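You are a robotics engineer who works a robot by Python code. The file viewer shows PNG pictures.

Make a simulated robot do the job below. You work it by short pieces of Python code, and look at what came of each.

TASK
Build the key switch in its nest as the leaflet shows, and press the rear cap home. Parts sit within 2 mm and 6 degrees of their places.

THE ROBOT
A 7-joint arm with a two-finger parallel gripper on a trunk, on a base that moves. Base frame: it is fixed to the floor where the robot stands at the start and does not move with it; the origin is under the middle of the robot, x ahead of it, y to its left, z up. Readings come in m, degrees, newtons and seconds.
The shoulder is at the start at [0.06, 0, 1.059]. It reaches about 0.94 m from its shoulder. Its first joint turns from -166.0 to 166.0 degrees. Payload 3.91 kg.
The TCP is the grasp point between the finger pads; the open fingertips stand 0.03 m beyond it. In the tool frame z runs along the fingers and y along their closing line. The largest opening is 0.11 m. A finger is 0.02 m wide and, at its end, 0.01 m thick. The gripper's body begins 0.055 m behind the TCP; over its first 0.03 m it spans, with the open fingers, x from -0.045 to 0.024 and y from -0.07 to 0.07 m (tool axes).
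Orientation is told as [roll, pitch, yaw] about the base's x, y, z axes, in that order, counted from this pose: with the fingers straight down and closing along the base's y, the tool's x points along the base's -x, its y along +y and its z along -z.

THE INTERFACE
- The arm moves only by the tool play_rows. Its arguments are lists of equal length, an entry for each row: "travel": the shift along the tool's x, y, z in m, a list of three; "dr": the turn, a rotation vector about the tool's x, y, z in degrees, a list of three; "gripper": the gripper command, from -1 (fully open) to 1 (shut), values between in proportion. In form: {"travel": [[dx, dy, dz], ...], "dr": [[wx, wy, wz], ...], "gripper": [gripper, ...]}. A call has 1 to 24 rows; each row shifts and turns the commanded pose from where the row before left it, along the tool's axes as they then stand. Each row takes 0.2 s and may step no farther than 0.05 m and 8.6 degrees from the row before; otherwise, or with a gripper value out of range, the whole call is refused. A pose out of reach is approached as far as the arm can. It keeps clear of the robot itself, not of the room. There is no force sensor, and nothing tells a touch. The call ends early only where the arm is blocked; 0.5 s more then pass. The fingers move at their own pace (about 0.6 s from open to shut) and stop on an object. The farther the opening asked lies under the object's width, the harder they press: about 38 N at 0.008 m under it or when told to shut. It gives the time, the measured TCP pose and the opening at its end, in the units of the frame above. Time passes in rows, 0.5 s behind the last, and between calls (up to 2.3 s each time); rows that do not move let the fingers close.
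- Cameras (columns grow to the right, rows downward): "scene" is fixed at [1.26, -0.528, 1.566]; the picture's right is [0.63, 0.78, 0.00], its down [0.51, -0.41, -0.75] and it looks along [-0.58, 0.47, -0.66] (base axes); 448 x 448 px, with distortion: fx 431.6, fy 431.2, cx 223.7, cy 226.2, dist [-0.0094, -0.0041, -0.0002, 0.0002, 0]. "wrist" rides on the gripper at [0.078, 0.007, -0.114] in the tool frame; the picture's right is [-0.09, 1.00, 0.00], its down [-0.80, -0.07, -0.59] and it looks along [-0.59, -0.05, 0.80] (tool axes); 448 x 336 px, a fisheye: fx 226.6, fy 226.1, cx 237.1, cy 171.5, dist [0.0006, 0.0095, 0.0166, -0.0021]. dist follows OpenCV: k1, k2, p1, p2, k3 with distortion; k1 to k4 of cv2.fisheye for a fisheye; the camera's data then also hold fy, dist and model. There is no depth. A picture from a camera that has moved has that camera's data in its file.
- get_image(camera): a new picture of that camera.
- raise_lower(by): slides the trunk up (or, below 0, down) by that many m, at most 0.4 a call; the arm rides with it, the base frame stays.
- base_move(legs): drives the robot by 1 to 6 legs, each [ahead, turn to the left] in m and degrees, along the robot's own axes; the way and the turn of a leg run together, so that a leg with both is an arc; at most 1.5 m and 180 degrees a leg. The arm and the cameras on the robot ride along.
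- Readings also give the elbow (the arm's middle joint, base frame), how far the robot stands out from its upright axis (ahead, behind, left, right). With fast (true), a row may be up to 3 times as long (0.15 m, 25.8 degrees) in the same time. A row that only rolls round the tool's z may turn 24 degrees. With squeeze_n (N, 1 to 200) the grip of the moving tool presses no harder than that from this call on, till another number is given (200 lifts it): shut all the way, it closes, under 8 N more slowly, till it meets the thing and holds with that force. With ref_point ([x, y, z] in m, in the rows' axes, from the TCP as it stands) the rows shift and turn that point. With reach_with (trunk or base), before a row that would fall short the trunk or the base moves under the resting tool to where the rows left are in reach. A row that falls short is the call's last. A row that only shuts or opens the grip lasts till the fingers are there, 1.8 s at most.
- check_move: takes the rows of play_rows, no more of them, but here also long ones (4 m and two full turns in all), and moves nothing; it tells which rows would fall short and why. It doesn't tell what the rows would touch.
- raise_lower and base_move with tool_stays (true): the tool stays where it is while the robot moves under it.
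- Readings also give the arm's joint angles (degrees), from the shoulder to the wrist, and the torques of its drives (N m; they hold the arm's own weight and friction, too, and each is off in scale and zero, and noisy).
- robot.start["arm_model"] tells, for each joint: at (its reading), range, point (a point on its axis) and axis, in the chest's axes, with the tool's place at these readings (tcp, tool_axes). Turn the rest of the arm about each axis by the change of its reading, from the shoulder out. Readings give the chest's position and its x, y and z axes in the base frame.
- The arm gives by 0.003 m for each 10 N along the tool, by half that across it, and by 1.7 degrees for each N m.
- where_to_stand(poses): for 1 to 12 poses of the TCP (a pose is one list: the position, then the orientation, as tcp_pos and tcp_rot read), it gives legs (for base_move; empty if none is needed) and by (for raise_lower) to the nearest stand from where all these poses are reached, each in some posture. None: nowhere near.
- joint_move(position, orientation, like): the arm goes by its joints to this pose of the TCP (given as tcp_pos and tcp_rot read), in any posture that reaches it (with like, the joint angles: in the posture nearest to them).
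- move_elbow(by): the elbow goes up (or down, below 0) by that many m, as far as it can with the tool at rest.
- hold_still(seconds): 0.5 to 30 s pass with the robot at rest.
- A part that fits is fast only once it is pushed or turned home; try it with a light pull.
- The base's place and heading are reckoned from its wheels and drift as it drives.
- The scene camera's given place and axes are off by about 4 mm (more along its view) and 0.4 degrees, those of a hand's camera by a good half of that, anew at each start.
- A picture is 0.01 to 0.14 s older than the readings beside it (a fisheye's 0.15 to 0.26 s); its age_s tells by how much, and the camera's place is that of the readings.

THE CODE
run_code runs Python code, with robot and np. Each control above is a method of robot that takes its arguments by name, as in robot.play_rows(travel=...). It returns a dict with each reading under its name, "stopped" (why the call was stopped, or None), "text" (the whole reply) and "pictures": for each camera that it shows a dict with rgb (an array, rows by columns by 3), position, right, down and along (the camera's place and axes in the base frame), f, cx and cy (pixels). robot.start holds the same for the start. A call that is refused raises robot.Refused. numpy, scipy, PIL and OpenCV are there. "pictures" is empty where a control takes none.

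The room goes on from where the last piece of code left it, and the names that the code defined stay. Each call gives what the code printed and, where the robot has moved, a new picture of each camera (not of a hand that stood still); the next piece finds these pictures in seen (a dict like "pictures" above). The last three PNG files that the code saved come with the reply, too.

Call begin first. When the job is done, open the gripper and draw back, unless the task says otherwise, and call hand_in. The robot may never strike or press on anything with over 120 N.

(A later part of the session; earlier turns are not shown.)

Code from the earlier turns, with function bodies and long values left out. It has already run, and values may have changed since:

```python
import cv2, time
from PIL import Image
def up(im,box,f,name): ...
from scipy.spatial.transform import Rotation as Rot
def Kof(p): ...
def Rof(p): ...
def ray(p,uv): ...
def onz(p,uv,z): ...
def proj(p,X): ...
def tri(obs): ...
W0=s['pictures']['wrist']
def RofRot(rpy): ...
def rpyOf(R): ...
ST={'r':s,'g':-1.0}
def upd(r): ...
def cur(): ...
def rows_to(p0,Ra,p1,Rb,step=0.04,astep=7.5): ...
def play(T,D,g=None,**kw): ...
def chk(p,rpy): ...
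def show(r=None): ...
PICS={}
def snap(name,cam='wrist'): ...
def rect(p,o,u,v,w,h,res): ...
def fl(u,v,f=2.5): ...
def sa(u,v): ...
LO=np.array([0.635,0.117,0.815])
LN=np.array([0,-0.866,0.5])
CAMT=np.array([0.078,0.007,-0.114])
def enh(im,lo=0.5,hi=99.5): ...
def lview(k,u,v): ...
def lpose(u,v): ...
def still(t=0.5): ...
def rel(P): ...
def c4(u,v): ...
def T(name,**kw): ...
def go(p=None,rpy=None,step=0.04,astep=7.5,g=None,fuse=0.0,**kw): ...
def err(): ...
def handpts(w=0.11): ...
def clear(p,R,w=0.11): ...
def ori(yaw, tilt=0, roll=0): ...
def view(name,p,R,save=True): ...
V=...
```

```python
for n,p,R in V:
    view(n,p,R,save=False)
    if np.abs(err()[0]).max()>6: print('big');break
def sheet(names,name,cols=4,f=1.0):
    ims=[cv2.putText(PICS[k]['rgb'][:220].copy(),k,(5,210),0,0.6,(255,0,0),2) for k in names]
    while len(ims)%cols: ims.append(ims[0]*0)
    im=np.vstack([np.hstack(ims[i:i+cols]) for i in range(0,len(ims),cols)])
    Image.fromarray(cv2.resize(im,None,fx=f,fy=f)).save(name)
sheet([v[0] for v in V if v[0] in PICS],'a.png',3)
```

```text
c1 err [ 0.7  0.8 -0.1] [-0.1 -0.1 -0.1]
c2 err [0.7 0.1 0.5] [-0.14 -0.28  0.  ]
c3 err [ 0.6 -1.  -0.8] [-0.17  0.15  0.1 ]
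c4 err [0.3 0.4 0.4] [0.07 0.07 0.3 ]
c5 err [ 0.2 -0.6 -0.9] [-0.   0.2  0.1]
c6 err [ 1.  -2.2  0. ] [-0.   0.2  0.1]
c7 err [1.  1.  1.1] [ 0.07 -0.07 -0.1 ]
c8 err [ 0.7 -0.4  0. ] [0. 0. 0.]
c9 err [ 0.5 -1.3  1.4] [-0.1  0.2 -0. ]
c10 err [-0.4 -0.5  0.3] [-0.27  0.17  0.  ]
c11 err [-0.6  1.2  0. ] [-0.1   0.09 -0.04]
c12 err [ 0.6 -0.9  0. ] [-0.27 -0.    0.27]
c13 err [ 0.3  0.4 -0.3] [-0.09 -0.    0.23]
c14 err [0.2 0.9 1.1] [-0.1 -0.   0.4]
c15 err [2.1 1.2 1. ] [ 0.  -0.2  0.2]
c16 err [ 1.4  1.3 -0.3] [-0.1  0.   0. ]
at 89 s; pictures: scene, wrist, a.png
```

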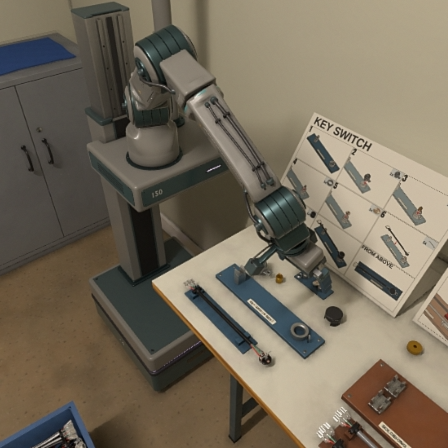

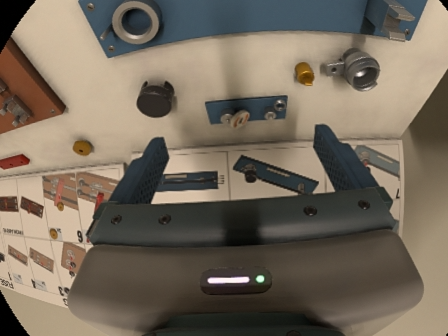

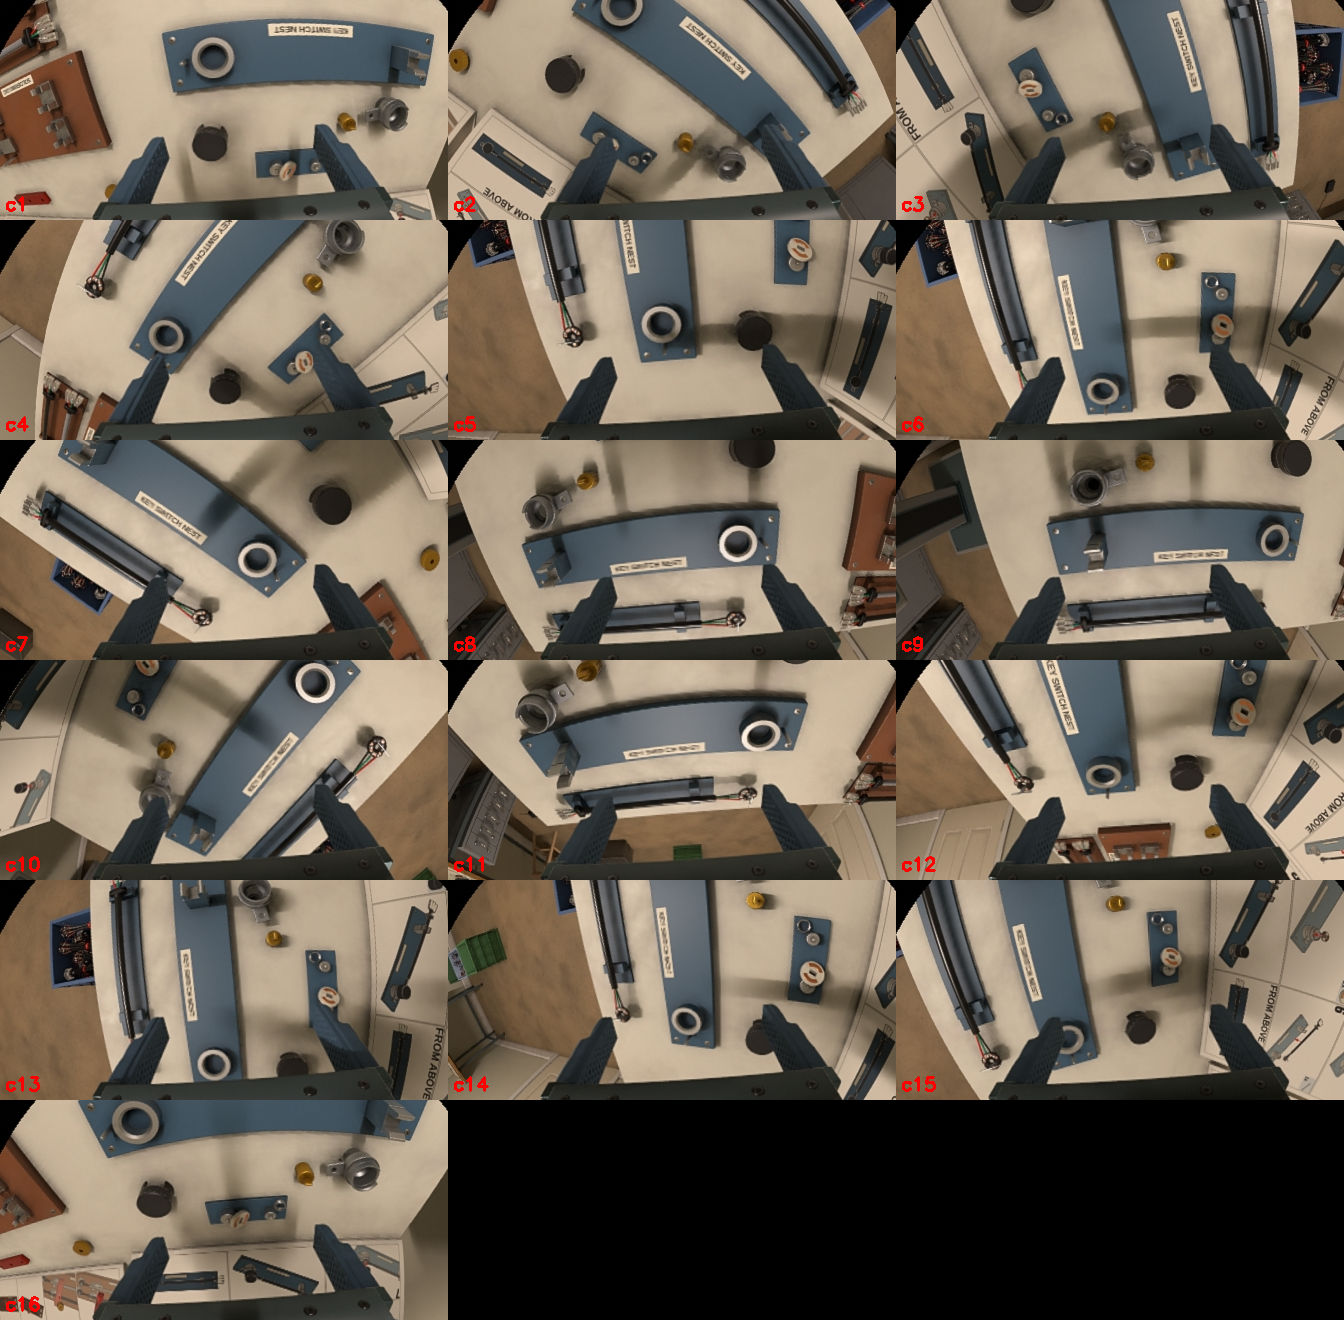

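```python
from scipy.optimize import least_squares
from scipy.ndimage import map_coordinates, gaussian_filter
from scipy.sparse import lil_matrix
WK=[k for k in PICS if k[0] in 'ac' and k not in('a3',)]
XN_p=np.mean([rel(PICS[k])[0] for k in WK],0)
XN_R=Rot.from_matrix(np.array([PICS[k]['tcp'][1].T@Rof(PICS[k]) for k in WK])).mean().as_matrix()
print(XN_p,XN_R)
KD=W0['dist'];FX,FY,CX,CY=W0['f'],W0['fy'],W0['cx'],W0['cy']
def pj(cam,X):
    pc,Rc=cam;c=(np.asarray(X,float).reshape(-1,3)-pc)@Rc
    r=np.maximum(np.hypot(c[:,0],c[:,1]),1e-12); th=np.arctan2(r,c[:,2]); k=KD;t2=th*th
    td=th*(1+t2*(k[0]+t2*(k[1]+t2*(k[2]+t2*k[3]))))
    return np.c_[FX*td*c[:,0]/r+CX,FY*td*c[:,1]/r+CY]
def rays(cam,uv):
    uv=np.asarray(uv,float).reshape(-1,2);a=(uv[:,0]-CX)/FX;b=(uv[:,1]-CY)/FY;td=np.maximum(np.hypot(a,b),1e-12);th=td.copy();k=KD
    for i in range(15):
        t2=th*th;th=td/(1+t2*(k[0]+t2*(k[1]+t2*(k[2]+t2*k[3]))))
    return np.c_[np.sin(th)*a/td,np.sin(th)*b/td,np.cos(th)]@cam[1].T
def tcp_read(P):
    Rb=Rof(P)@XN_R.T;pb=P['position']-Rb@XN_p
    pa,Ra=P['tcp']
    return (pa+pb)/2,Rot.from_matrix(np.array([Ra,Rb])).mean().as_matrix()
HE=np.zeros(6)
def rv(v): return Rot.from_rotvec(v).as_matrix()
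def cam_of(t,he=None):
    he=HE if he is None else he
    return t[0]+t[1]@(XN_p+he[:3]),t[1]@rv(he[3:])@XN_R
def pert(t,d): return t[0]+d[:3],rv(d[3:])@t[1]
def handmask(w=0.11,extra=None):
    m=np.zeros((336,448),np.uint8);cam=cam_of((np.zeros(3),np.eye(3)))
    cv2.fillPoly(m,[np.array([[0,336],[60,240],[92,197],[390,181],[448,250],[448,336]])],1)
    for s_ in(-1,1):
        X=[[x,s_*(w/2+y),z] for x in(-.012,.012) for (y,z) in ((-.002,.032),(.012,.032),(.019,.0),(.022,-.06),(-.002,-.06))]
        cv2.fillConvexPoly(m,cv2.convexHull(pj(cam,X).astype(np.int32)),1)
    if extra is not None: cv2.fillConvexPoly(m,cv2.convexHull(pj(cam,extra).astype(np.int32)),1)
    m=cv2.dilate(m,np.ones((7,7),np.uint8))
    yy,xx=np.mgrid[:336,:448];m[np.hypot(xx-CX,yy-CY)>240]=1
    m[:4]=1;m[:,:4]=1;m[:,-4:]=1
    return m
M={'zt':0.820,'px':0.8526,'py':-0.082,'pa':0.,'pl':0.138,'pw':0.029,'pz':0.830,
   'lx':0.8586,'ly':-0.102,'ll':0.040,'lw':0.0057,
   'rx':0.9482,'ry':-0.082,'rz':0.843,'ro':0.019,'ri':0.0135,
   'tx':0.872,'ty':0.047,'ta':0.,'tl':0.045,'tw':0.0175,'tz':0.823,'ey':-0.235,'ea':0.}
def boxedges(cx,cy,a,l,w,z,zb,pc,pol,ds=0.004,sides=None,mar=0.002):
    out=[];ca,sa_=np.cos(a),np.sin(a);ex=np.array([ca,sa_,0]);ey=np.array([-sa_,ca,0])
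    for i,(n,t,hn,ht,N) in enumerate(((ex,ey,l,w,sides[1]),(-ex,ey,l,w,sides[1]),(ey,ex,w,l,sides[0]),(-ey,ex,w,l,sides[0]))):
        c=np.array([cx,cy,z])+n*hn
        near=(pc-c)@n>0
        if near: c[2]=zb
        X=c+np.linspace(-ht+mar,ht-mar,N)[:,None]*t
        wt=0.5 if (near and zb!=z) else 1.
        out.append(np.c_[X,np.tile(t,(N,1)),np.tile(n,(N,1)),np.full(N,pol),np.full(N,wt)])
    return out
def circ(c,r,pol,N=36,wt=1.,R=np.eye(3),a0=0,a1=360):
    a=np.radians(np.linspace(a0,a1,N,endpoint=False));n=np.c_[np.cos(a),np.sin(a),0*a]@R.T;t=np.c_[-np.sin(a),np.cos(a),0*a]@R.T
    return np.c_[np.array(c)+r*n,t,n,np.full(N,pol),np.full(N,wt)]
def static_edges(M,pc,ring=True):
    E=boxedges(M['px'],M['py'],M['pa'],M['pl'],M['pw'],M['pz'],M['zt'],pc,1,sides=(50,14))
    E+=boxedges(M['lx'],M['ly'],M['pa'],M['ll'],M['lw'],M['pz'],M['pz'],pc,-1,sides=(20,5))
    E+=boxedges(M['tx'],M['ty'],M['ta'],M['tl'],M['tw'],M['tz'],M['zt'],pc,1,sides=(18,9))
    x=np.linspace(0.66,1.1,30);E.append(np.c_[x,M['ey']+M['ea']*(x-.85),0*x+M['zt'],np.tile([1,0,0,0,-1,0,-1,0.5 if pc[1]>M['ey']+.02 else 0],(30,1))])
    E.append(circ([M['rx'],M['ry'],M['rz']],M['ro'],-1,wt=1. if ring else 0.))
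    return np.vstack(E)
OCC={'ring':(0.9482,-0.082,0.0195,0.83,0.8425),'fork':(0.765,-0.082,0.016,0.83,0.878),'hous':(0.766,-0.024,0.021,0.82,0.857),'rotor':(0.879,0.05,0.014,0.823,0.84),'spring':(0.8357,0.038,0.008,0.823,0.83),'peg2':(0.895,0.047,0.009,0.823,0.835),'peg1':(0.847,0.047,0.008,0.823,0.835),'cap':(0.9636,0.006,0.02,0.82,0.84),'pin':(0.972,-0.082,0.004,0.83,0.853)}
def occluded(X,pc,skip=()):
    o=np.zeros(len(X),bool)
    for k,(x,y,r,z0,z1) in OCC.items():
        if k in skip: continue
        for z in np.linspace(z0,z1,8):
            t=(z-X[:,2])/(pc[2]-X[:,2]);Q=X+(pc-X)*t[:,None]
            o|=(z>X[:,2]+0.004)&(np.hypot(Q[:,0]-x,Q[:,1]-y)<r+0.001)
    return o
def gray(P):
    if 'g' not in P: P['g']=gaussian_filter(P['rgb'].astype(float)@np.array([.5,.4,.1]),0.5)
    return P['g']
def measure(P,cam,E,rng=3.,mask=None,thr=6,occ=True,img=None,skip=()):
    X=E[:,:3];u=pj(cam,X);t=pj(cam,X+E[:,3:6]*1e-4)-u;t/=np.linalg.norm(t,axis=1,keepdims=True)
    n=np.c_[t[:,1],-t[:,0]];sg=np.sign(((pj(cam,X+E[:,6:9]*1e-4)-u)*n).sum(1));n*=sg[:,None]
    ok=(u[:,0]>0)&(u[:,0]<447)&(u[:,1]>0)&(u[:,1]<335)&(E[:,10]>0)
    ui=np.clip(u.round().astype(int),0,[447,335])
    if mask is not None: ok&=mask[ui[:,1],ui[:,0]]==0
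    if occ: ok&=~occluded(X,cam[0],skip)
    ss=np.arange(-rng-.5,rng+.51,0.125);g=gray(P) if img is None else img
    pr=0
    for o in(-0.8,0,0.8):
        Q=u[:,None]+n[:,None]*ss[None,:,None]+t[:,None]*o
        pr=pr+map_coordinates(g,[Q[...,1],Q[...,0]],order=3,mode='nearest')/3
    d=pr[:,8:]-pr[:,:-8];d=np.where(E[:,9:10]==0,np.abs(d),d*E[:,9:10]);sc=ss[4:-4]
    j=d.argmax(1);ok&=(j>0)&(j<d.shape[1]-1)&(d.max(1)>thr)
    j=np.clip(j,1,d.shape[1]-2);I=np.arange(len(j));a,b,c=d[I,j-1],d[I,j],d[I,j+1]
    off=sc[j]+0.125*0.5*(a-c)/np.minimum(a-2*b+c,-1e-9)
    return ok,u+n*off[:,None],n
def draw(P,cam,Es,box=(60,0,400,215),f=4,pts=None):
    x0,y0,x1,y1=box;im=cv2.resize(P['rgb'][y0:y1,x0:x1],None,fx=f,fy=f,interpolation=cv2.INTER_CUBIC)
    if Es is not None:
        for u in pj(cam,Es[:,:3]): cv2.circle(im,(int(round((u[0]-x0+.5)*f-.5)),int(round((u[1]-y0+.5)*f-.5))),1,(255,0,0),-1)
    if pts is not None:
        for u in pts: cv2.circle(im,(int(round((u[0]-x0+.5)*f-.5)),int(round((u[1]-y0+.5)*f-.5))),1,(0,255,0),-1)
    return im
def BA(keys,rng,fs):
    global HE
    names=list(M);obs=[]
    for k in keys:
        P=PICS[k];P.setdefault('t0',tcp_read(P));P.setdefault('d',np.zeros(6))
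        cam=cam_of(pert(P['t0'],P['d']));E=static_edges(M,cam[0])
        ok,m,n=measure(P,cam,E,rng,handmask(P.get('w',.11)))
        obs.append((P,cam[0].copy(),ok,m[ok],n[ok],E[ok,10]))
    nm=len(names)
    x0=np.r_[[M[k] for k in names],HE,np.concatenate([o[0]['d'] for o in obs])]
    SP=np.r_[[.0006]*3,[np.radians(.1)]*3]
    def f(x):
        Mx=dict(zip(names,x[:nm]));he=x[nm:nm+6];R=[]
        for i,(P,pc,ok,m,n,w) in enumerate(obs):
            d=x[nm+6+6*i:nm+12+6*i];cam=cam_of(pert(P['t0'],d),he)
            r=((pj(cam,static_edges(Mx,pc)[ok,:3])-m)*n).sum(1)/fs
            R.append(np.sign(r)*np.sqrt(np.log1p(r*r))*w*0.6);R.append(d/SP)
        R.append((x[:nm]-x0[:nm])/0.01)
        return np.concatenate(R)
    n_=len(f(x0));S=lil_matrix((n_,len(x0)),dtype=int);S[:,:nm+6]=1;a=0
    for i,o in enumerate(obs):
        b=a+len(o[3])+6;S[a:b,nm+6+6*i:nm+12+6*i]=1;a=b
    x=x0.copy()
    from scipy.optimize._numdiff import approx_derivative,group_columns
    G=group_columns(S)
    for it in range(6):
        J=approx_derivative(f,x,method='2-point',abs_step=1e-6,sparsity=(S,G)).toarray();r=f(x)
        dx=np.linalg.lstsq(J,-r,rcond=None)[0]
        st=1.
        while st>.05 and (f(x+st*dx)**2).sum()>(r**2).sum(): st/=2
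        x=x+st*dx
    M.update(zip(names,x[:nm]));HE=x[nm:nm+6].copy()
    res=[]
    for i,(P,pc,ok,m,n,w) in enumerate(obs):
        P['d']=x[nm+6+6*i:nm+12+6*i].copy();P['t']=pert(P['t0'],P['d']);P['cam']=cam_of(P['t'])
        res.append(np.median(np.abs(((pj(P['cam'],static_edges(M,pc)[ok,:3])-m)*n).sum(1))))
    print('med res',np.round(res,2));print('HE',HE[:3]*1000,np.degrees(HE[3:]))
    return np.sqrt(np.diag(np.linalg.inv(J.T@J)))[:nm+6]
t=time.time()
BA(WK,6,2.);BA(WK,4,1.);sd=BA(WK,2,.3)
print({k:round(v,5) for k,v in M.items()},sd*1000,time.time()-t)
D=np.array([PICS[k]['d'] for k in WK]);print(D[:,:3].std(0)*1000,np.degrees(D[:,3:].std(0)))
for k,nm in(('c1','a.png'),('a1','b.png')):
    P=PICS[k];E=static_edges(M,P['cam'][0]);Image.fromarray(draw(P,P['cam'],E)).save(nm)
```

```text
[ 0.0784  0.007  -0.1137] [[-0.0878 -0.801  -0.5921]
 [ 0.9961 -0.0706 -0.0522]
 [ 0.     -0.5944  0.8041]]
med res [0.14 0.33 0.17 0.34 0.24 0.21 0.23 0.21 0.26 0.19 0.14 0.12 0.13 0.23 0.27 0.2  0.27 0.14 0.41 0.3  0.2  1.18]
HE [ 1.2924 -0.9112 -1.0784] [ 0.0519 -0.143   0.3349]
med res [0.13 0.27 0.25 0.46 0.27 0.19 0.24 0.24 0.13 0.14 0.14 0.13 0.11 0.19 0.17 0.12 0.23 0.16 0.19 0.25 0.12 1.17]
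HE [ 1.3371 -1.0479 -1.705 ] [ 0.0295 -0.1511  0.3254]
med res [0.09 0.22 0.12 0.27 0.18 0.13 0.2  0.21 0.1  0.12 0.1  0.11 0.1  0.16 0.14 0.11 0.2  0.12 0.14 0.16 0.12 0.35]
HE [ 1.4536 -0.8894 -1.9121] [ 0.0694 -0.1665  0.2352]
{'zt': np.float64(0.82007), 'px': np.float64(0.85309), 'py': np.float64(-0.08145), 'pa': np.float64(0.00393), 'pl': np.float64(0.13916), 'pw': np.float64(0.03198), 'pz': np.float64(0.83045), 'lx': np.float64(0.85828), 'ly': np.float64(-0.1039), 'll': np.float64(0.04006), 'lw': np.float64(0.00563), 'rx': np.float64(0.94786), 'ry': np.float64(-0.08341), 'rz': np.float64(0.84386), 'ro': np.float64(0.01802), 'ri': np.float64(0.0135), 'tx': np.float64(0.87274), 'ty': np.float64(0.04619), 'ta': np.float64(0.00229), 'tl': np.float64(0.0448), 'tw': np.float64(0.01777), 'tz': np.float64(0.82372), 'ey': np.float64(-0.23413), 'ea': np.float64(0.00314)} [ 0.8066  0.1802  0.174   1.8877  0.3562  0.0878  0.7303  0.1887  0.2073  0.1112  0.0273  0.2704  0.2383  0.717   0.0537 10.      0.2373  0.2985  2.5549
  0.1412  0.1256  0.7833  0.5925  2.4     0.2704  0.2303  0.7453  0.7117  0.9294  1.8921] 25.019050121307373
[0.3507 0.2693 0.3403] [0.0302 0.0388 0.0458]
at 89 s; pictures: a.png, b.png
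```

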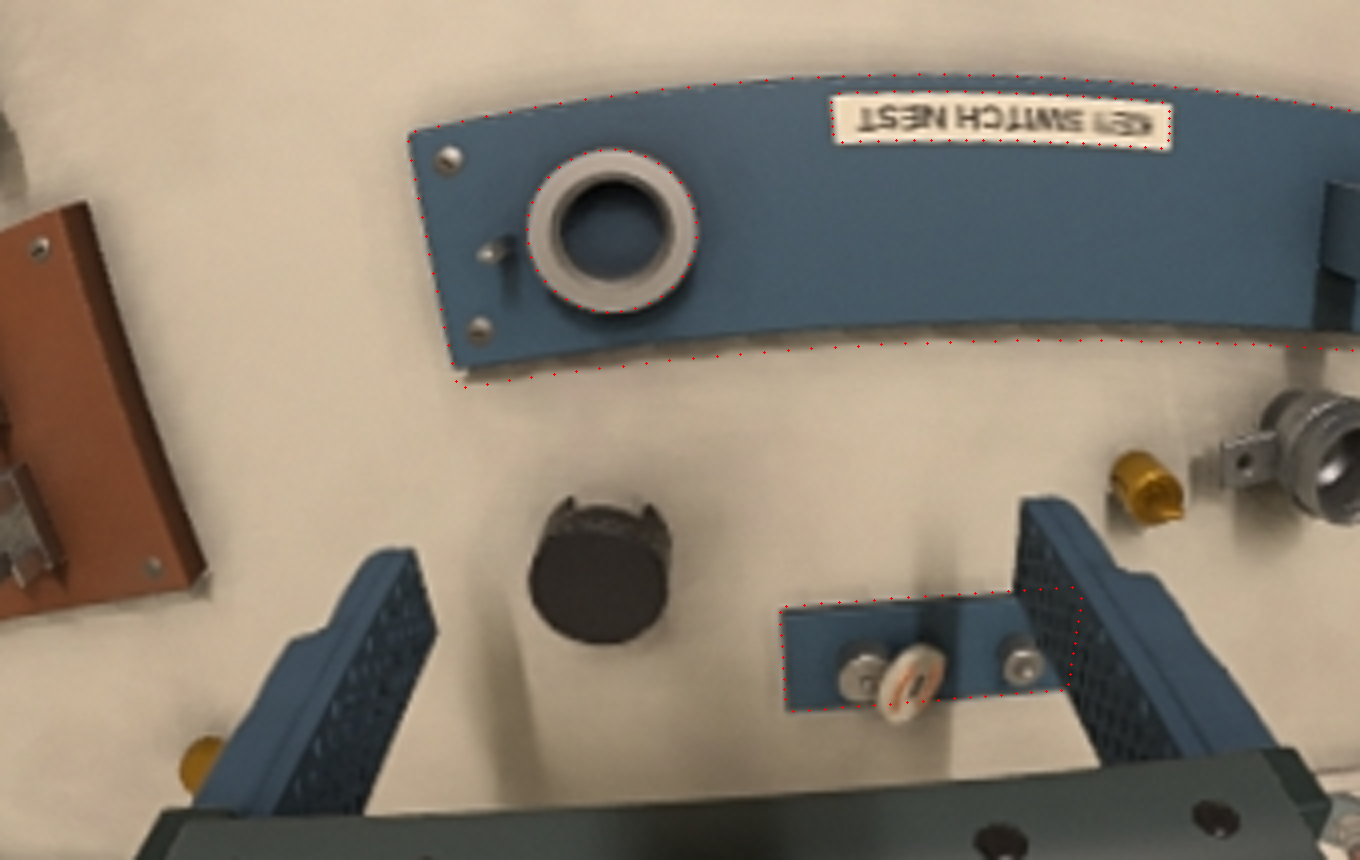

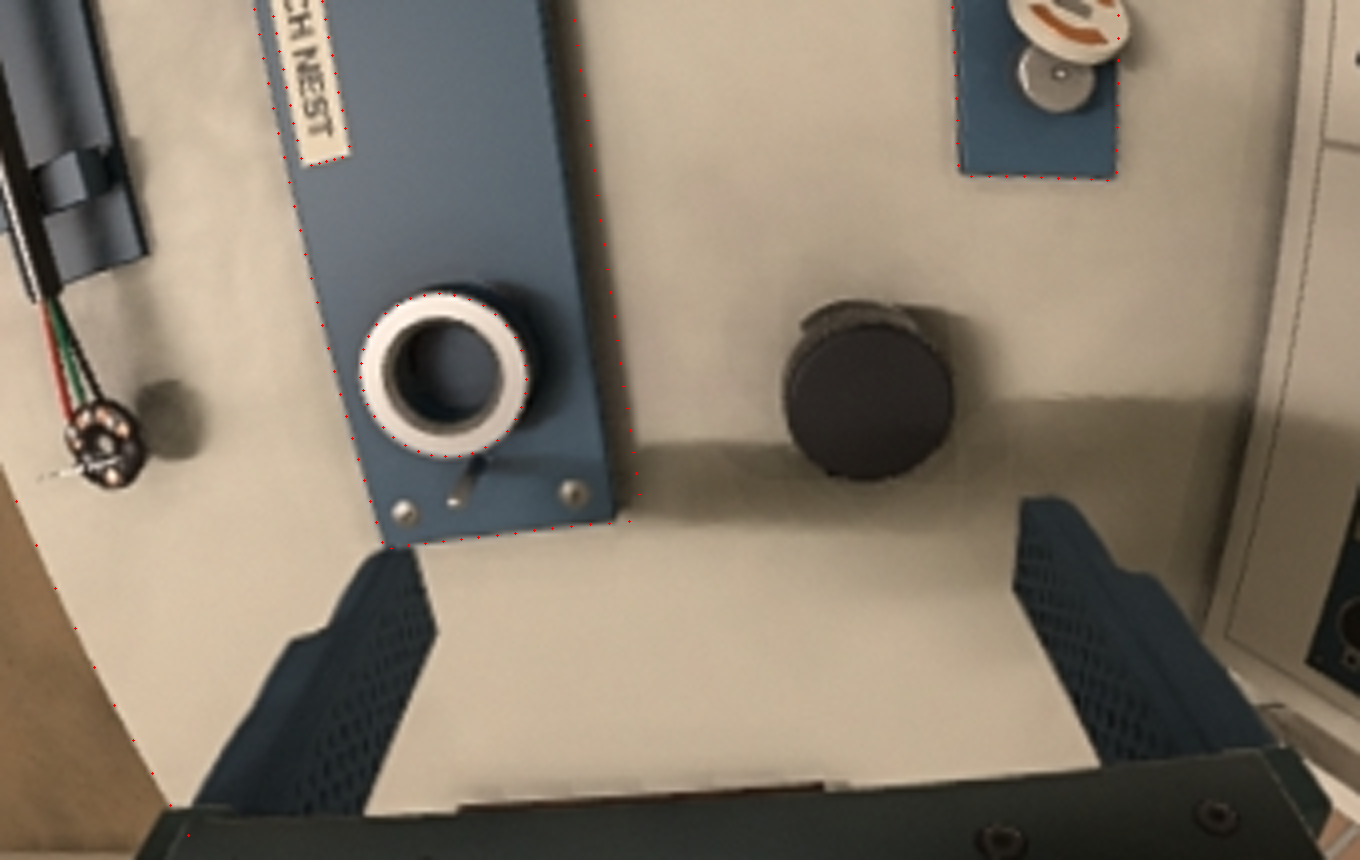

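```python
def chroma(P):
    if 'c' not in P:
        a=P['rgb'].astype(float);P['c']=gaussian_filter((a[...,0]-a[...,2]),0.5)
    return P['c']
def static_edges(M,pc,ring=True):
    E=boxedges(M['px'],M['py'],M['pa'],M['pl'],M['pw'],M['pz'],M['zt'],pc,1,sides=(50,14))
    if pc[1]>M['py']+M['pw']-0.003: E[2][:,10]=0
    E+=boxedges(M['lx'],M['ly'],M['pa'],M['ll'],M['lw'],M['pz'],M['pz'],pc,-1,sides=(20,5))
    E+=boxedges(M['tx'],M['ty'],M['ta'],M['tl'],M['tw'],M['tz'],M['zt'],pc,1,sides=(18,9))
    x=np.linspace(0.66,1.1,30);E.append(np.c_[x,M['ey']+M['ea']*(x-.85),0*x+M['zt'],np.tile([1,0,0,0,-1,0,-1,0.5 if pc[1]>M['ey']+.02 else 0],(30,1))])
    E.append(circ([M['rx'],M['ry'],M['rz']],M['ro'],-1,wt=1. if ring else 0.))
    B=boxedges(M['bx'],M['by'],M['ba'],M['bl'],M['bw'],M['bz'],M['zt'],pc,1,sides=(20,20))
    B[0][:,10]=0;B[2][:,10]=0
    E+=B
    return np.vstack(E)
P=PICS['c1'];print(cam_of(P['t'])[0])
def onzc(cam,uv,z):
    d=rays(cam,uv);return cam[0]+d*((z-cam[0][2])/d[:,2])[:,None]
print(onzc(P['cam'],[c4(88,203),c4(207,572)],0.82),onzc(P['cam'],[c4(62,209),c4(188,590)],0.835))
b=onzc(P['cam'],[c4(88,203),c4(207,572)],0.82)
M.update(py=-0.0834,pw=0.030,bx=b[:,0].mean()+0.06,bl=0.06,by=b[:,1].mean(),bw=abs(b[1,1]-b[0,1])/2,ba=0.,bz=0.835)
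BA(WK,2.5,.6);BA(WK,1.5,.3);sd=BA(WK,1.5,.25)
print({k:round(float(v),5) for k,v in M.items()},sd*1000)
D=np.array([PICS[k]['d'] for k in WK]);print(D[:,:3].std(0)*1000,np.degrees(D[:,3:].std(0)))
for k in WK:
    P=PICS[k]
    if 'cmd' in P: print(k,(P['t'][0]-P['cmd'][0])*1000,np.degrees(Rot.from_matrix(P['t'][1]@P['cmd'][1].T).as_rotvec()))
for k,nm in(('c16','a.png'),('c8','b.png')):
    P=PICS[k];E=static_edges(M,P['cam'][0]);Image.fromarray(draw(P,P['cam'],E[E[:,10]>0],(0,0,448,215),3)).save(nm)
```

```text
[ 0.9243 -0.1077  1.0408]
[[ 1.089  -0.1194  0.82  ]
 [ 1.0901 -0.0032  0.82  ]] [[ 1.0864 -0.1196  0.835 ]
 [ 1.088  -0.0054  0.835 ]]
med res [0.08 0.19 0.17 0.19 0.14 0.13 0.13 0.13 0.1  0.11 0.09 0.1  0.09 0.11 0.12 0.09 0.16 0.11 0.12 0.13 0.11 0.18]
HE [ 1.6654 -0.9074 -1.9062] [ 0.0631 -0.207   0.2486]
med res [0.07 0.17 0.14 0.17 0.14 0.11 0.13 0.12 0.1  0.09 0.09 0.09 0.08 0.11 0.1  0.09 0.13 0.11 0.11 0.13 0.13 0.23]
HE [ 1.624  -0.9175 -1.8976] [ 0.0659 -0.1959  0.2058]
med res [0.07 0.17 0.13 0.15 0.13 0.11 0.13 0.12 0.1  0.09 0.09 0.08 0.08 0.11 0.1  0.09 0.14 0.1  0.11 0.13 0.12 0.21]
HE [ 1.6346 -0.9234 -1.8796] [ 0.0659 -0.1967  0.1805]
{'zt': 0.82124, 'px': 0.85313, 'py': -0.0835, 'pa': 0.00477, 'pl': 0.13919, 'pw': 0.02998, 'pz': 0.83034, 'lx': 0.85832, 'ly': -0.10394, 'll': 0.04007, 'lw': 0.00562, 'rx': 0.94797, 'ry': -0.08341, 'rz': 0.84362, 'ro': 0.01804, 'ri': 0.0135, 'tx': 0.87262, 'ty': 0.04614, 'ta': 0.00314, 'tl': 0.04491, 'tw': 0.01807, 'tz': 0.82326, 'ey': -0.23311, 'ea': 0.00456, 'bx': 1.14951, 'bl': 0.06141, 'by': -0.06013, 'bw': 0.05999, 'ba': 0.00391, 'bz': 0.83365} [ 0.7831  0.1762  0.1752  1.7628  0.35    0.0808  0.7174  0.1824  0.205   0.1071  0.024   0.2659  0.2294  0.7084  0.0513 10.      0.2258  0.2899  2.2658
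  0.1329  0.1047  0.7636  0.5616  2.1808  7.0747  7.0726  7.0405  7.0412  3.075   0.9518  0.2521  0.2121  0.7354  0.6144  0.8207  1.7646]
[0.3663 0.2701 0.3807] [0.0306 0.0367 0.0487]
c1 [ 0.7004  1.9839 -0.1444] [-0.0531 -0.0383 -0.134 ]
c2 [0.1085 0.4853 0.0684] [-0.224  -0.1835 -0.005 ]
c3 [ 0.4882 -0.0273 -0.6121] [-0.1182  0.1599  0.1773]
c4 [-0.6397 -0.1744  0.2362] [0.1122 0.0457 0.2646]
c5 [ 0.1138 -0.7516 -0.4912] [-0.0192  0.1178  0.1605]
c6 [ 0.5409 -1.2874  0.724 ] [-0.0148  0.1297  0.1744]
c7 [0.3899 0.1814 0.3354] [ 0.1283 -0.0811 -0.0991]
c8 [-0.0575 -0.8025 -0.2373] [0.0003 0.0758 0.0232]
c9 [-0.0575 -1.2884  1.5385] [-0.0995  0.0409 -0.0252]
c10 [-1.2465  0.2306  0.5657] [-0.2396  0.1572  0.0169]
c11 [-0.6889  0.3734  0.5162] [-0.1293  0.111  -0.1957]
c12 [ 0.493  -0.3653 -0.0709] [-0.3903 -0.017   0.2561]
c13 [0.776  1.2313 0.0067] [-0.034  -0.0945  0.2311]
c14 [-0.1431  0.8404  0.404 ] [-0.0016 -0.0061  0.2946]
c15 [0.706  0.6403 0.652 ] [-0.0056 -0.15    0.1642]
c16 [0.9162 2.0619 1.0983] [-0.1842  0.0445  0.0394]
at 89 s; pictures: a.png, b.png
```

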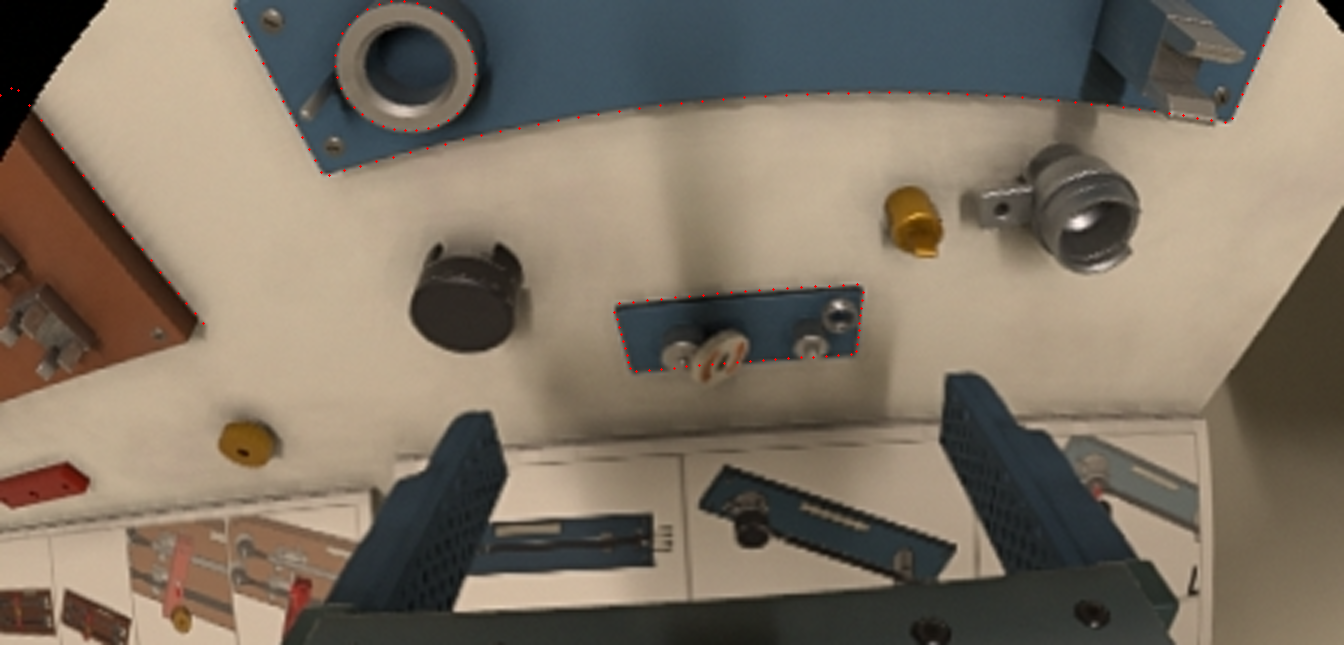

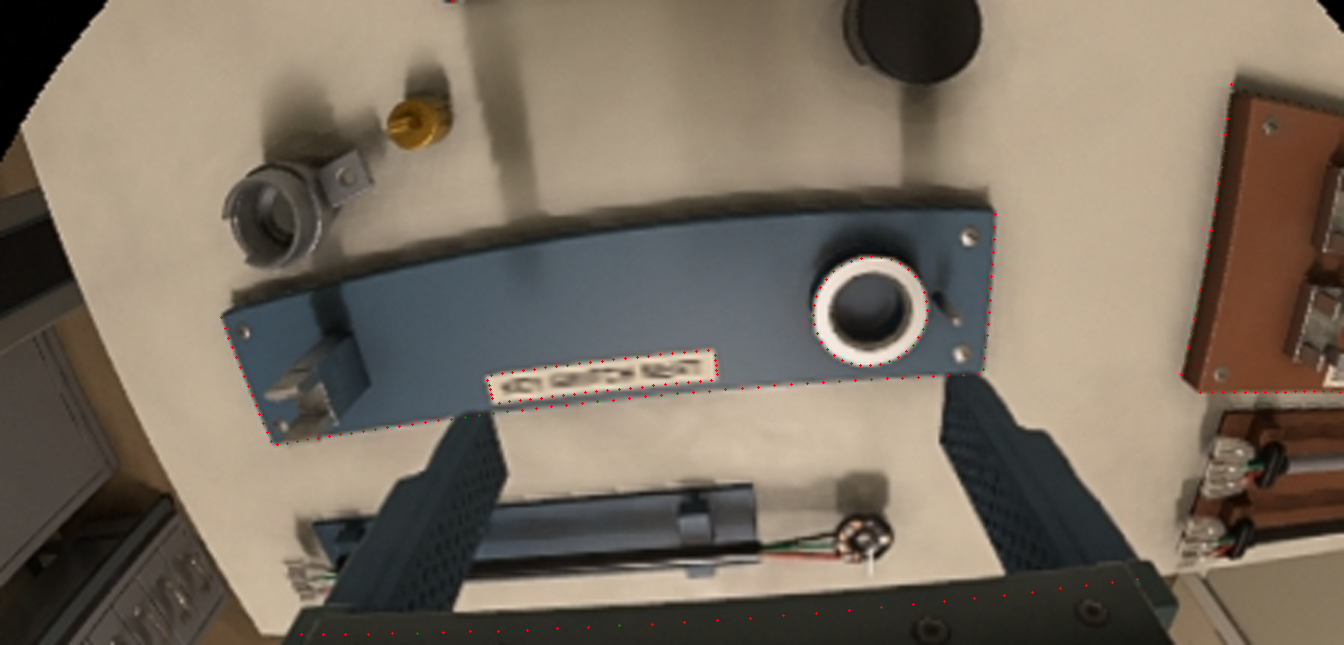

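```python
def locate(P,ring=True,extra=None,verbose=True):
    P['t0']=tcp_read(P);d=np.zeros(6);SP=np.r_[[.0006]*3,[np.radians(.07)]*3]
    mask=handmask(P.get('w',.11),extra)
    for rng,fs in((3,.8),(1.5,.3),(1.5,.25)):
        cam=cam_of(pert(P['t0'],d));E=static_edges(M,cam[0],ring)
        ok,m,n=measure(P,cam,E,rng,mask);X=E[ok,:3];m=m[ok];n=n[ok];w=E[ok,10]
        def f(d):
            r=((pj(cam_of(pert(P['t0'],d)),X)-m)*n).sum(1)/fs
            return np.r_[np.sign(r)*np.sqrt(np.log1p(r*r))*w*.6,d/SP]
        o=least_squares(f,d,x_scale=SP,diff_step=None,method='lm');d=o.x
    P['d']=d;P['t']=pert(P['t0'],d);P['cam']=cam_of(P['t'])
    r=((pj(P['cam'],X)-m)*n).sum(1);sd=np.sqrt(np.diag(np.linalg.inv(o.jac.T@o.jac)))
    if verbose: print(' loc n',ok.sum(),'res %.2f'%np.median(np.abs(r)),'tcp',P['t'][0],'rpy',rpyOf(P['t'][1]).round(2),'d',(d[:3]*1e3).round(2),'sd',(sd[:3]*1e3).round(2))
    return P['t']
def gw(w): return float(np.clip(1-2*w/0.11,-1,1))
def grip(w,**kw):
    r=play([[0,0,0]],[[0,0,0]],gw(w),**kw);r=still(0.5);print('width',r['width']);return r
go([0.88,-0.02,0.95],ori(0));go([0.72,0.0,0.95],ori(0))
ims=[]
cam0=cam_of((np.zeros(3),np.eye(3)))
for w in (0.11,0.06,0.03,0.0):
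    grip(w);P=snap('f%d'%(w*1000));P['w']=ST['r']['width']
    X=np.array([[x,s_*(P['w']/2+y),0.03] for x in(-.01,.01) for y in (0,.01) for s_ in(-1,1)]+[[0,0,0]])
    ims.append(draw(P,cam0,X,(120,110,360,210),5))
Image.fromarray(np.vstack(ims[:2])).save('a.png');Image.fromarray(np.vstack(ims[2:])).save('b.png')
```

```text
width 0.1101
width 0.0599
width 0.0302
width 0.0001
at 98 s; pictures: scene, wrist, a.png, b.png
```

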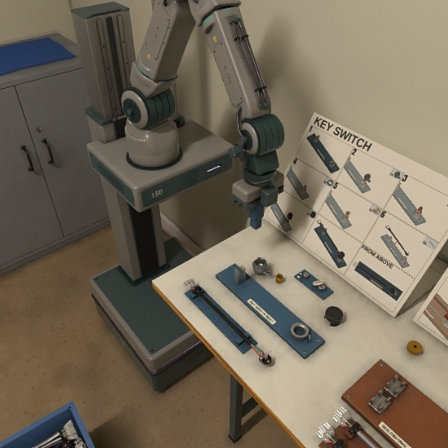

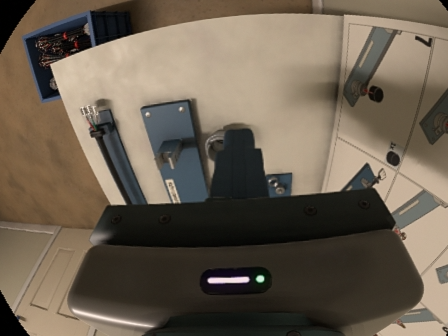

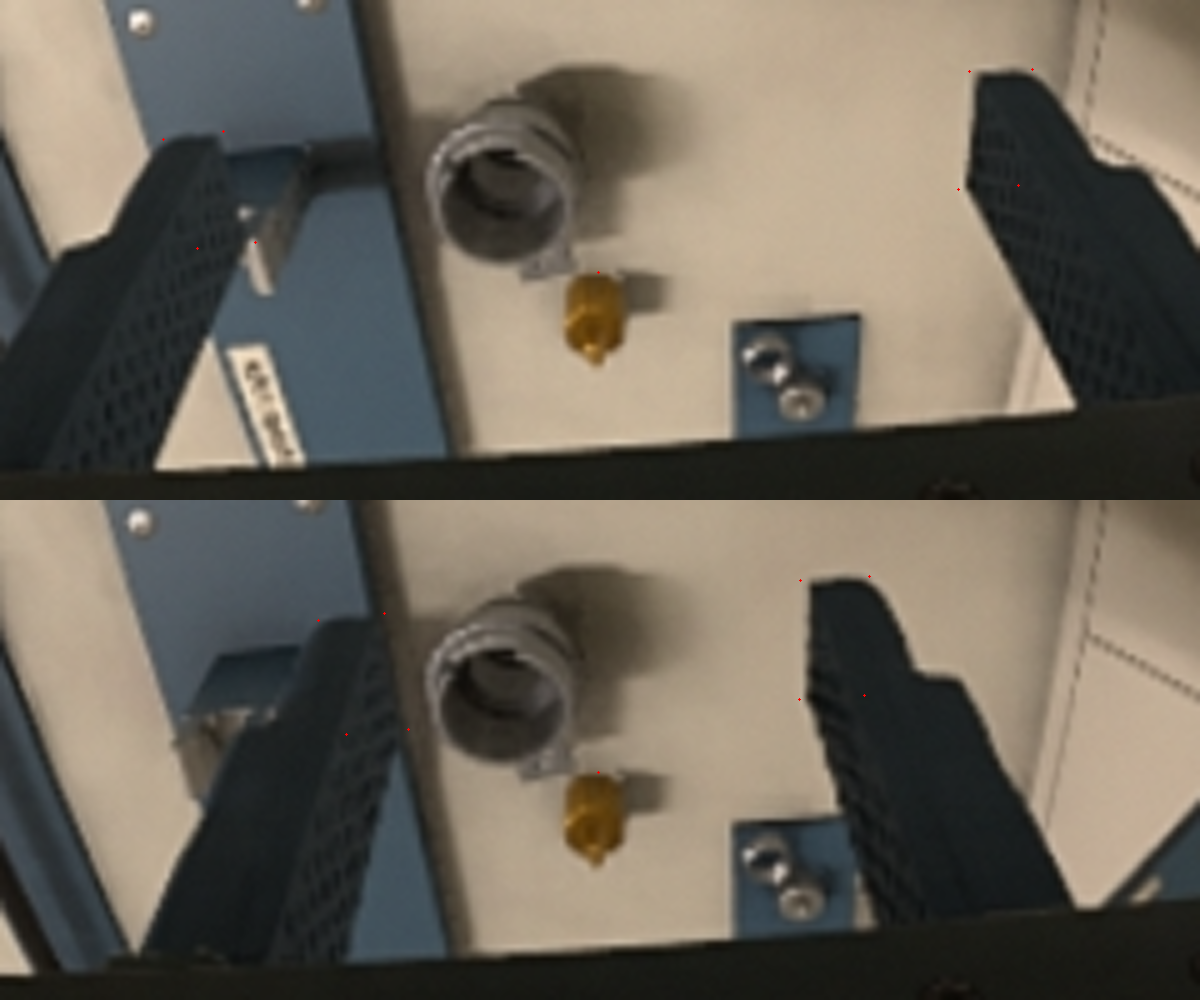

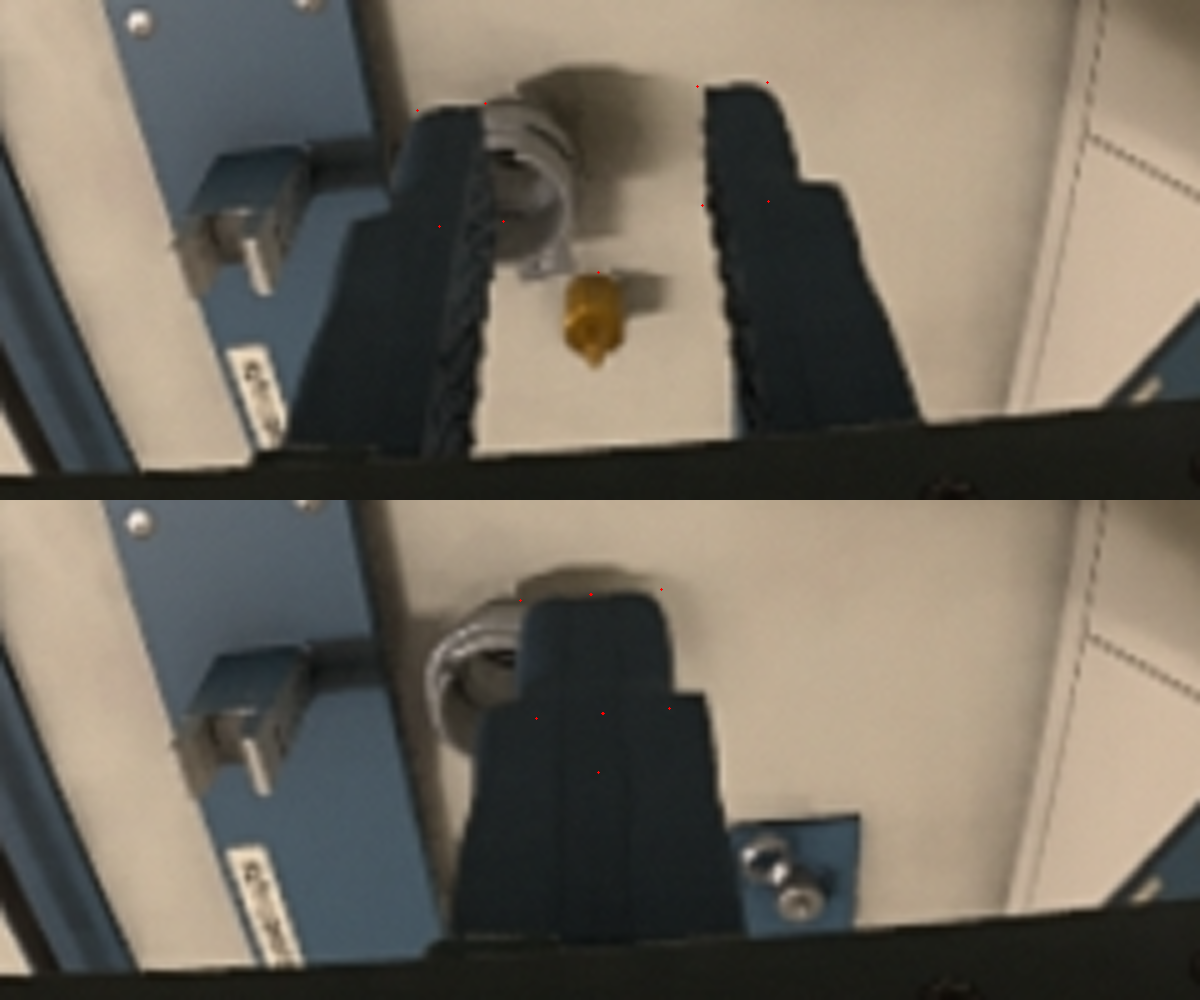

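```python
def boxpts(x0,x1,y0,y1,z0,z1,d=0.005):
    g=np.meshgrid(*[np.linspace(a,b,max(2,int(np.ceil(abs(b-a)/d))+1)) for a,b in((x0,x1),(y0,y1),(z0,z1))]);return np.c_[g[0].ravel(),g[1].ravel(),g[2].ravel()]
def handcloud(w):
    P=[]
    for s_ in(-1,1):
        P.append(boxpts(-.01,.01,s_*w/2,s_*(w/2+.011),0.0,0.03,.003));P.append(boxpts(-.011,.011,s_*w/2,s_*(w/2+.018),-.055,0.006))
    P.append(boxpts(-.045,.024,-.07,.07,-.085,-.055,.01));P.append(boxpts(-.05,.05,-.075,.075,-.15,-.085,.012));P.append(boxpts(.05,.11,-.02,.034,-.15,-.09,.01))
    return np.vstack(P)
OBS=dict(OCC);OBS.update(plug=(0.815,-0.008,0.009,0.82,0.845),contact=(0.949,-0.174,0.014,0.82,0.865))
def clr(p,R,w=0.11,skip=()):
    X=np.array(p)+handcloud(w)@R.T;D={}
    for k,(x,y,r,z0,z1) in OBS.items():
        if k in skip: continue
        a=np.hypot(X[:,0]-x,X[:,1]-y)-r;b=X[:,2]-z1;D[k]=np.where((a<0)&(b<0),np.maximum(a,b),np.hypot(np.maximum(a,0),np.maximum(b,0))).min()
    def box(x0,x1,y0,y1,z1):
        a=np.c_[np.maximum(x0-X[:,0],X[:,0]-x1),np.maximum(y0-X[:,1],X[:,1]-y1),X[:,2]-z1];return np.where((a<0).all(1),a.max(1),np.linalg.norm(np.maximum(a,0),axis=1)).min()
    D['table']=X[:,2].min()-0.821;D['leaf']=((X-LO)@LN).min();D['plate']=box(.714,.992,-.114,-.053,.831);D['jig']=box(1.085,1.3,-.2,0.0,.88)
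    if 'cable' not in skip: D['cable']=box(.68,.94,-.19,-.157,.85)
    return [(k,round(float(v),4)) for k,v in sorted(D.items(),key=lambda kv:kv[1])[:3]]
def lookpose(X,yaw,tilt,dist,off=14):
    # X seen 'off' degrees from the tool's z, at 'dist' from the camera
    R=ori(yaw,tilt);d=R@np.array([-np.sin(np.radians(off)),0,np.cos(np.radians(off))])
    return np.array(X)-d*dist-R@(XN_p+HE[:3]),R
def bestlook(X,yaw,tilt,w=0.11,off=14,m=0.012):
    for dist in np.arange(0.09,0.3,0.004):
        p,R=lookpose(X,yaw,tilt,dist,off)
        if min(clr(p+[0,0,h],R,w)[0][1] for h in(0,))>=m: return p,R,dist
def hop(p,R,zs=0.935,slow=0.015):
    p0,Ra=ST['cmd']
    if p0[2]<zs: go([p0[0],p0[1],zs],Ra,step=0.025)
    go([p[0],p[1],max(zs,p[2])],R)
    if p[2]<zs: go(p,R,step=slow)
grip(0.11)
XR=[0.879,0.05,0.832];XS=[0.838,0.04,0.827];XP=[0.815,-0.008,0.833];XH=[0.767,-0.024,0.845]
for nm,X in(('rotor',XR),('plug',XP),('hous',XH)):
    for yaw in (-135,-90,-45,0,45,90,135,165):
        o=[]
        for tilt in(0,30,45):
            b=bestlook(X,yaw,tilt);o.append(None if b is None else (round(b[2],3),clr(b[0],b[1])[0][0]))
        print(nm,yaw,o)
```

```text
width 0.1098
rotor -135 [(np.float64(0.154), 'table'), (np.float64(0.13), 'table'), None]
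rotor -90 [(np.float64(0.178), 'plug'), None, None]
rotor -45 [(np.float64(0.154), 'table'), (np.float64(0.13), 'table'), None]
rotor 0 [(np.float64(0.154), 'table'), (np.float64(0.134), 'cap'), (np.float64(0.118), 'cap')]
rotor 45 [(np.float64(0.174), 'leaf'), (np.float64(0.158), 'cap'), (np.float64(0.15), 'hous')]
rotor 90 [(np.float64(0.154), 'table'), (np.float64(0.13), 'table'), (np.float64(0.11), 'leaf')]
rotor 135 [(np.float64(0.186), 'leaf'), (np.float64(0.158), 'leaf'), (np.float64(0.146), 'leaf')]
rotor 165 [(np.float64(0.186), 'leaf'), (np.float64(0.158), 'leaf'), (np.float64(0.15), 'leaf')]
plug -135 [(np.float64(0.162), 'plate'), (np.float64(0.142), 'plate'), (np.float64(0.126), 'plate')]
plug -90 [(np.float64(0.19), 'hous'), (np.float64(0.178), 'hous'), None]
plug -45 [(np.float64(0.21), 'fork'), (np.float64(0.202), 'fork'), (np.float64(0.194), 'fork')]
plug 0 [(np.float64(0.17), 'rotor'), (np.float64(0.15), 'peg1'), (np.float64(0.134), 'peg1')]
plug 45 [(np.float64(0.15), 'table'), (np.float64(0.134), 'fork'), (np.float64(0.15), 'fork')]
plug 90 [(np.float64(0.17), 'rotor'), (np.float64(0.146), 'rotor'), (np.float64(0.138), 'rotor')]
plug 135 [(np.float64(0.19), 'hous'), (np.float64(0.178), 'hous'), (np.float64(0.182), 'fork')]
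plug 165 [(np.float64(0.206), 'fork'), (np.float64(0.186), 'fork'), (np.float64(0.174), 'fork')]
hous -135 [(np.float64(0.198), 'fork'), (np.float64(0.178), 'fork'), (np.float64(0.166), 'fork')]
hous -90 [(np.float64(0.15), 'plate'), (np.float64(0.126), 'plate'), (np.float64(0.102), 'plate')]
hous -45 [(np.float64(0.198), 'fork'), (np.float64(0.178), 'fork'), (np.float64(0.166), 'fork')]
hous 0 [(np.float64(0.15), 'plate'), (np.float64(0.19), 'fork'), (np.float64(0.194), 'fork')]
hous 45 [(np.float64(0.15), 'plate'), (np.float64(0.11), 'table'), (np.float64(0.106), 'fork')]
hous 90 [(np.float64(0.15), 'plug'), (np.float64(0.122), 'spring'), (np.float64(0.118), 'fork')]
hous 135 [(np.float64(0.138), 'table'), (np.float64(0.11), 'table'), (np.float64(0.102), 'fork')]
hous 165 [(np.float64(0.15), 'plate'), (np.float64(0.11), 'table'), (np.float64(0.094), 'fork')]
at 100 s; pictures: scene, wrist
```

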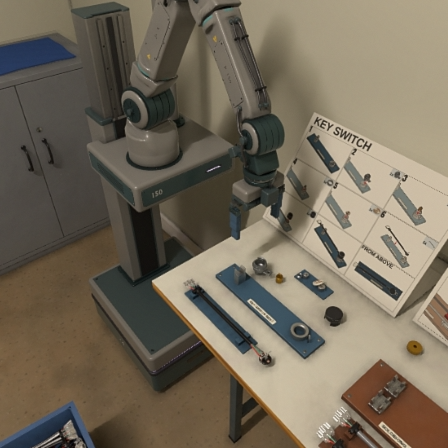

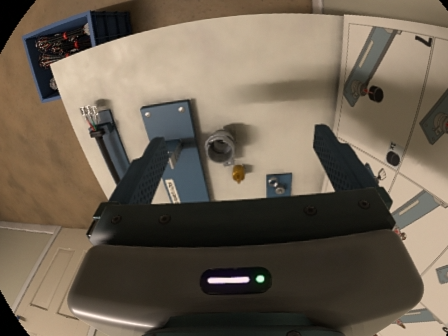

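```python
def vcam(P,X,size,n=600,upv=None):
    pc=P['cam'][0];X=np.array(X,float);a=X-pc;D=np.linalg.norm(a);a/=D
    if upv is None: upv=np.array([0,0,1.]) if abs(a[2])<0.97 else np.array([0,1.,0])
    r=np.cross(a,upv);r/=np.linalg.norm(r);dn=np.cross(a,r)
    return dict(pc=pc,X=X,r=r,dn=dn,a=a,D=D,size=size,n=n)
def vproj(V,Y):
    c=np.array(Y,float).reshape(-1,3)-V['pc'];s_=V['D']/(c@V['a']);return np.c_[c@V['r']*s_,c@V['dn']*s_]/V['size']*V['n']+V['n']/2
def vray(V,u,v):
    d=V['X']+(V['r']*(u-V['n']/2)+V['dn']*(v-V['n']/2))*V['size']/V['n']-V['pc'];return d/np.linalg.norm(d)
VC={}
def vimg(k,X,size=0.06,n=600,pts=None,gam=0.8,upv=None,sharp=0.0,pts2=None):
    P=PICS[k];V=vcam(P,X,size,n,upv);VC[k]=V
    g=(np.arange(n)-n/2)*size/n;U,W=np.meshgrid(g,g)
    Y=V['X']+U[...,None]*V['r']+W[...,None]*V['dn']
    uv=pj(P['cam'],Y.reshape(-1,3)).reshape(n,n,2).astype(np.float32)
    src=P['rgb'].astype(np.float32)
    if sharp: src=src+sharp*(src-cv2.GaussianBlur(src,(0,0),1.0))
    im=cv2.remap(src,uv[...,0],uv[...,1],cv2.INTER_LANCZOS4)
    im=((np.clip(im,0,255)/255)**gam*255).astype(np.uint8)
    for pp,col in((pts,(255,0,0)),(pts2,(0,255,0))):
        if pp is not None:
            for u in vproj(V,np.array(pp)[:,:3]): cv2.circle(im,(int(round(u[0])),int(round(u[1]))),1,col,-1)
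    cv2.putText(im,k,(5,20),0,0.6,(0,0,255),2)
    return im
def grid(ims,name,cols=2):
    ims=list(ims)
    while len(ims)%cols: ims.append(ims[0]*0)
    Image.fromarray(np.vstack([np.hstack(ims[i:i+cols]) for i in range(0,len(ims),cols)])).save(name)
def vtri(**kw):
    A=np.zeros((3,3));b=np.zeros(3)
    for k,(u,v) in kw.items():
        d=vray(VC[k],u,v);Mx=np.eye(3)-np.outer(d,d);A+=Mx;b+=Mx@VC[k]['pc']
    X=np.linalg.solve(A,b);print(X,[np.round(vproj(VC[k],X)[0]-np.array(uv),0) for k,uv in kw.items()]);return X
def shot(name,ring=True,extra=None,t=0.6,loc=True):
    still(t);P=snap(name);P['cmd']=ST['cmd'];P['q']=ST['r']['joint angles'];P['w']=ST['r']['width'];P['tq']=ST['r']['joint torques']
    print(name,'w',P['w'],end='')
    if loc: locate(P,ring,extra)
    return P
def avgshot(name,N=4,**kw):
    P=shot(name,**kw);a=P['rgb'].astype(float)
    for i in range(N-1): a+=robot.get_image(camera='wrist')['pictures']['wrist']['rgb']
    P['rgb']=(a/N).round().astype(np.uint8);P.pop('g',None);P.pop('c',None);return P
def look(name,X,yaw,tilt,off=14,m=0.012,**kw):
    p,R,d=bestlook(X,yaw,tilt,w=ST['r']['width'],off=off,m=m)
    c=min(clr(p+[0,0,h],R,ST['r']['width'])[0][1] for h in np.arange(0,0.1,0.01));assert c>m-0.004,c
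    hop(p,R);return avgshot(name,**kw)
look('h1',XH,0,0,off=4);look('h2',XH,45,30);look('h3',XH,90,45);look('h4',XH,135,40)
grid([vimg(k,XH,0.075,sharp=.7) for k in('h1','h2','h3','h4')],'a.png')
grid([vimg(k,XP,0.04,sharp=.7) for k in('h1','h2','h3','h4')],'b.png')
```

```text
h1 w 0.1098 loc n 58 res 0.18 tcp [ 0.8376 -0.0299  0.8797] rpy [-0.26  0.09  0.24] d [-0.47 -0.11 -0.11] sd [0.21 0.16 0.23]
h2 w 0.1098 loc n 188 res 0.24 tcp [0.8071 0.0085 0.8655] rpy [  0.18 -29.71  45.17] d [-0.64  0.89  0.02] sd [0.4  0.09 0.21]
h3 w 0.1098 loc n 39 res 0.55 tcp [0.774  0.0126 0.8804] rpy [  0.08 -44.98  89.83] d [0.29 0.23 0.14] sd [0.23 0.47 0.16]
h4 w 0.1098 loc n 15 res 0.12 tcp [0.7307 0.019  0.8649] rpy [ -0.09 -40.1  134.86] d [ 0.31 -0.11  0.57] sd [0.27 0.17 0.27]
at 118 s; pictures: scene, wrist, a.png, b.png
```

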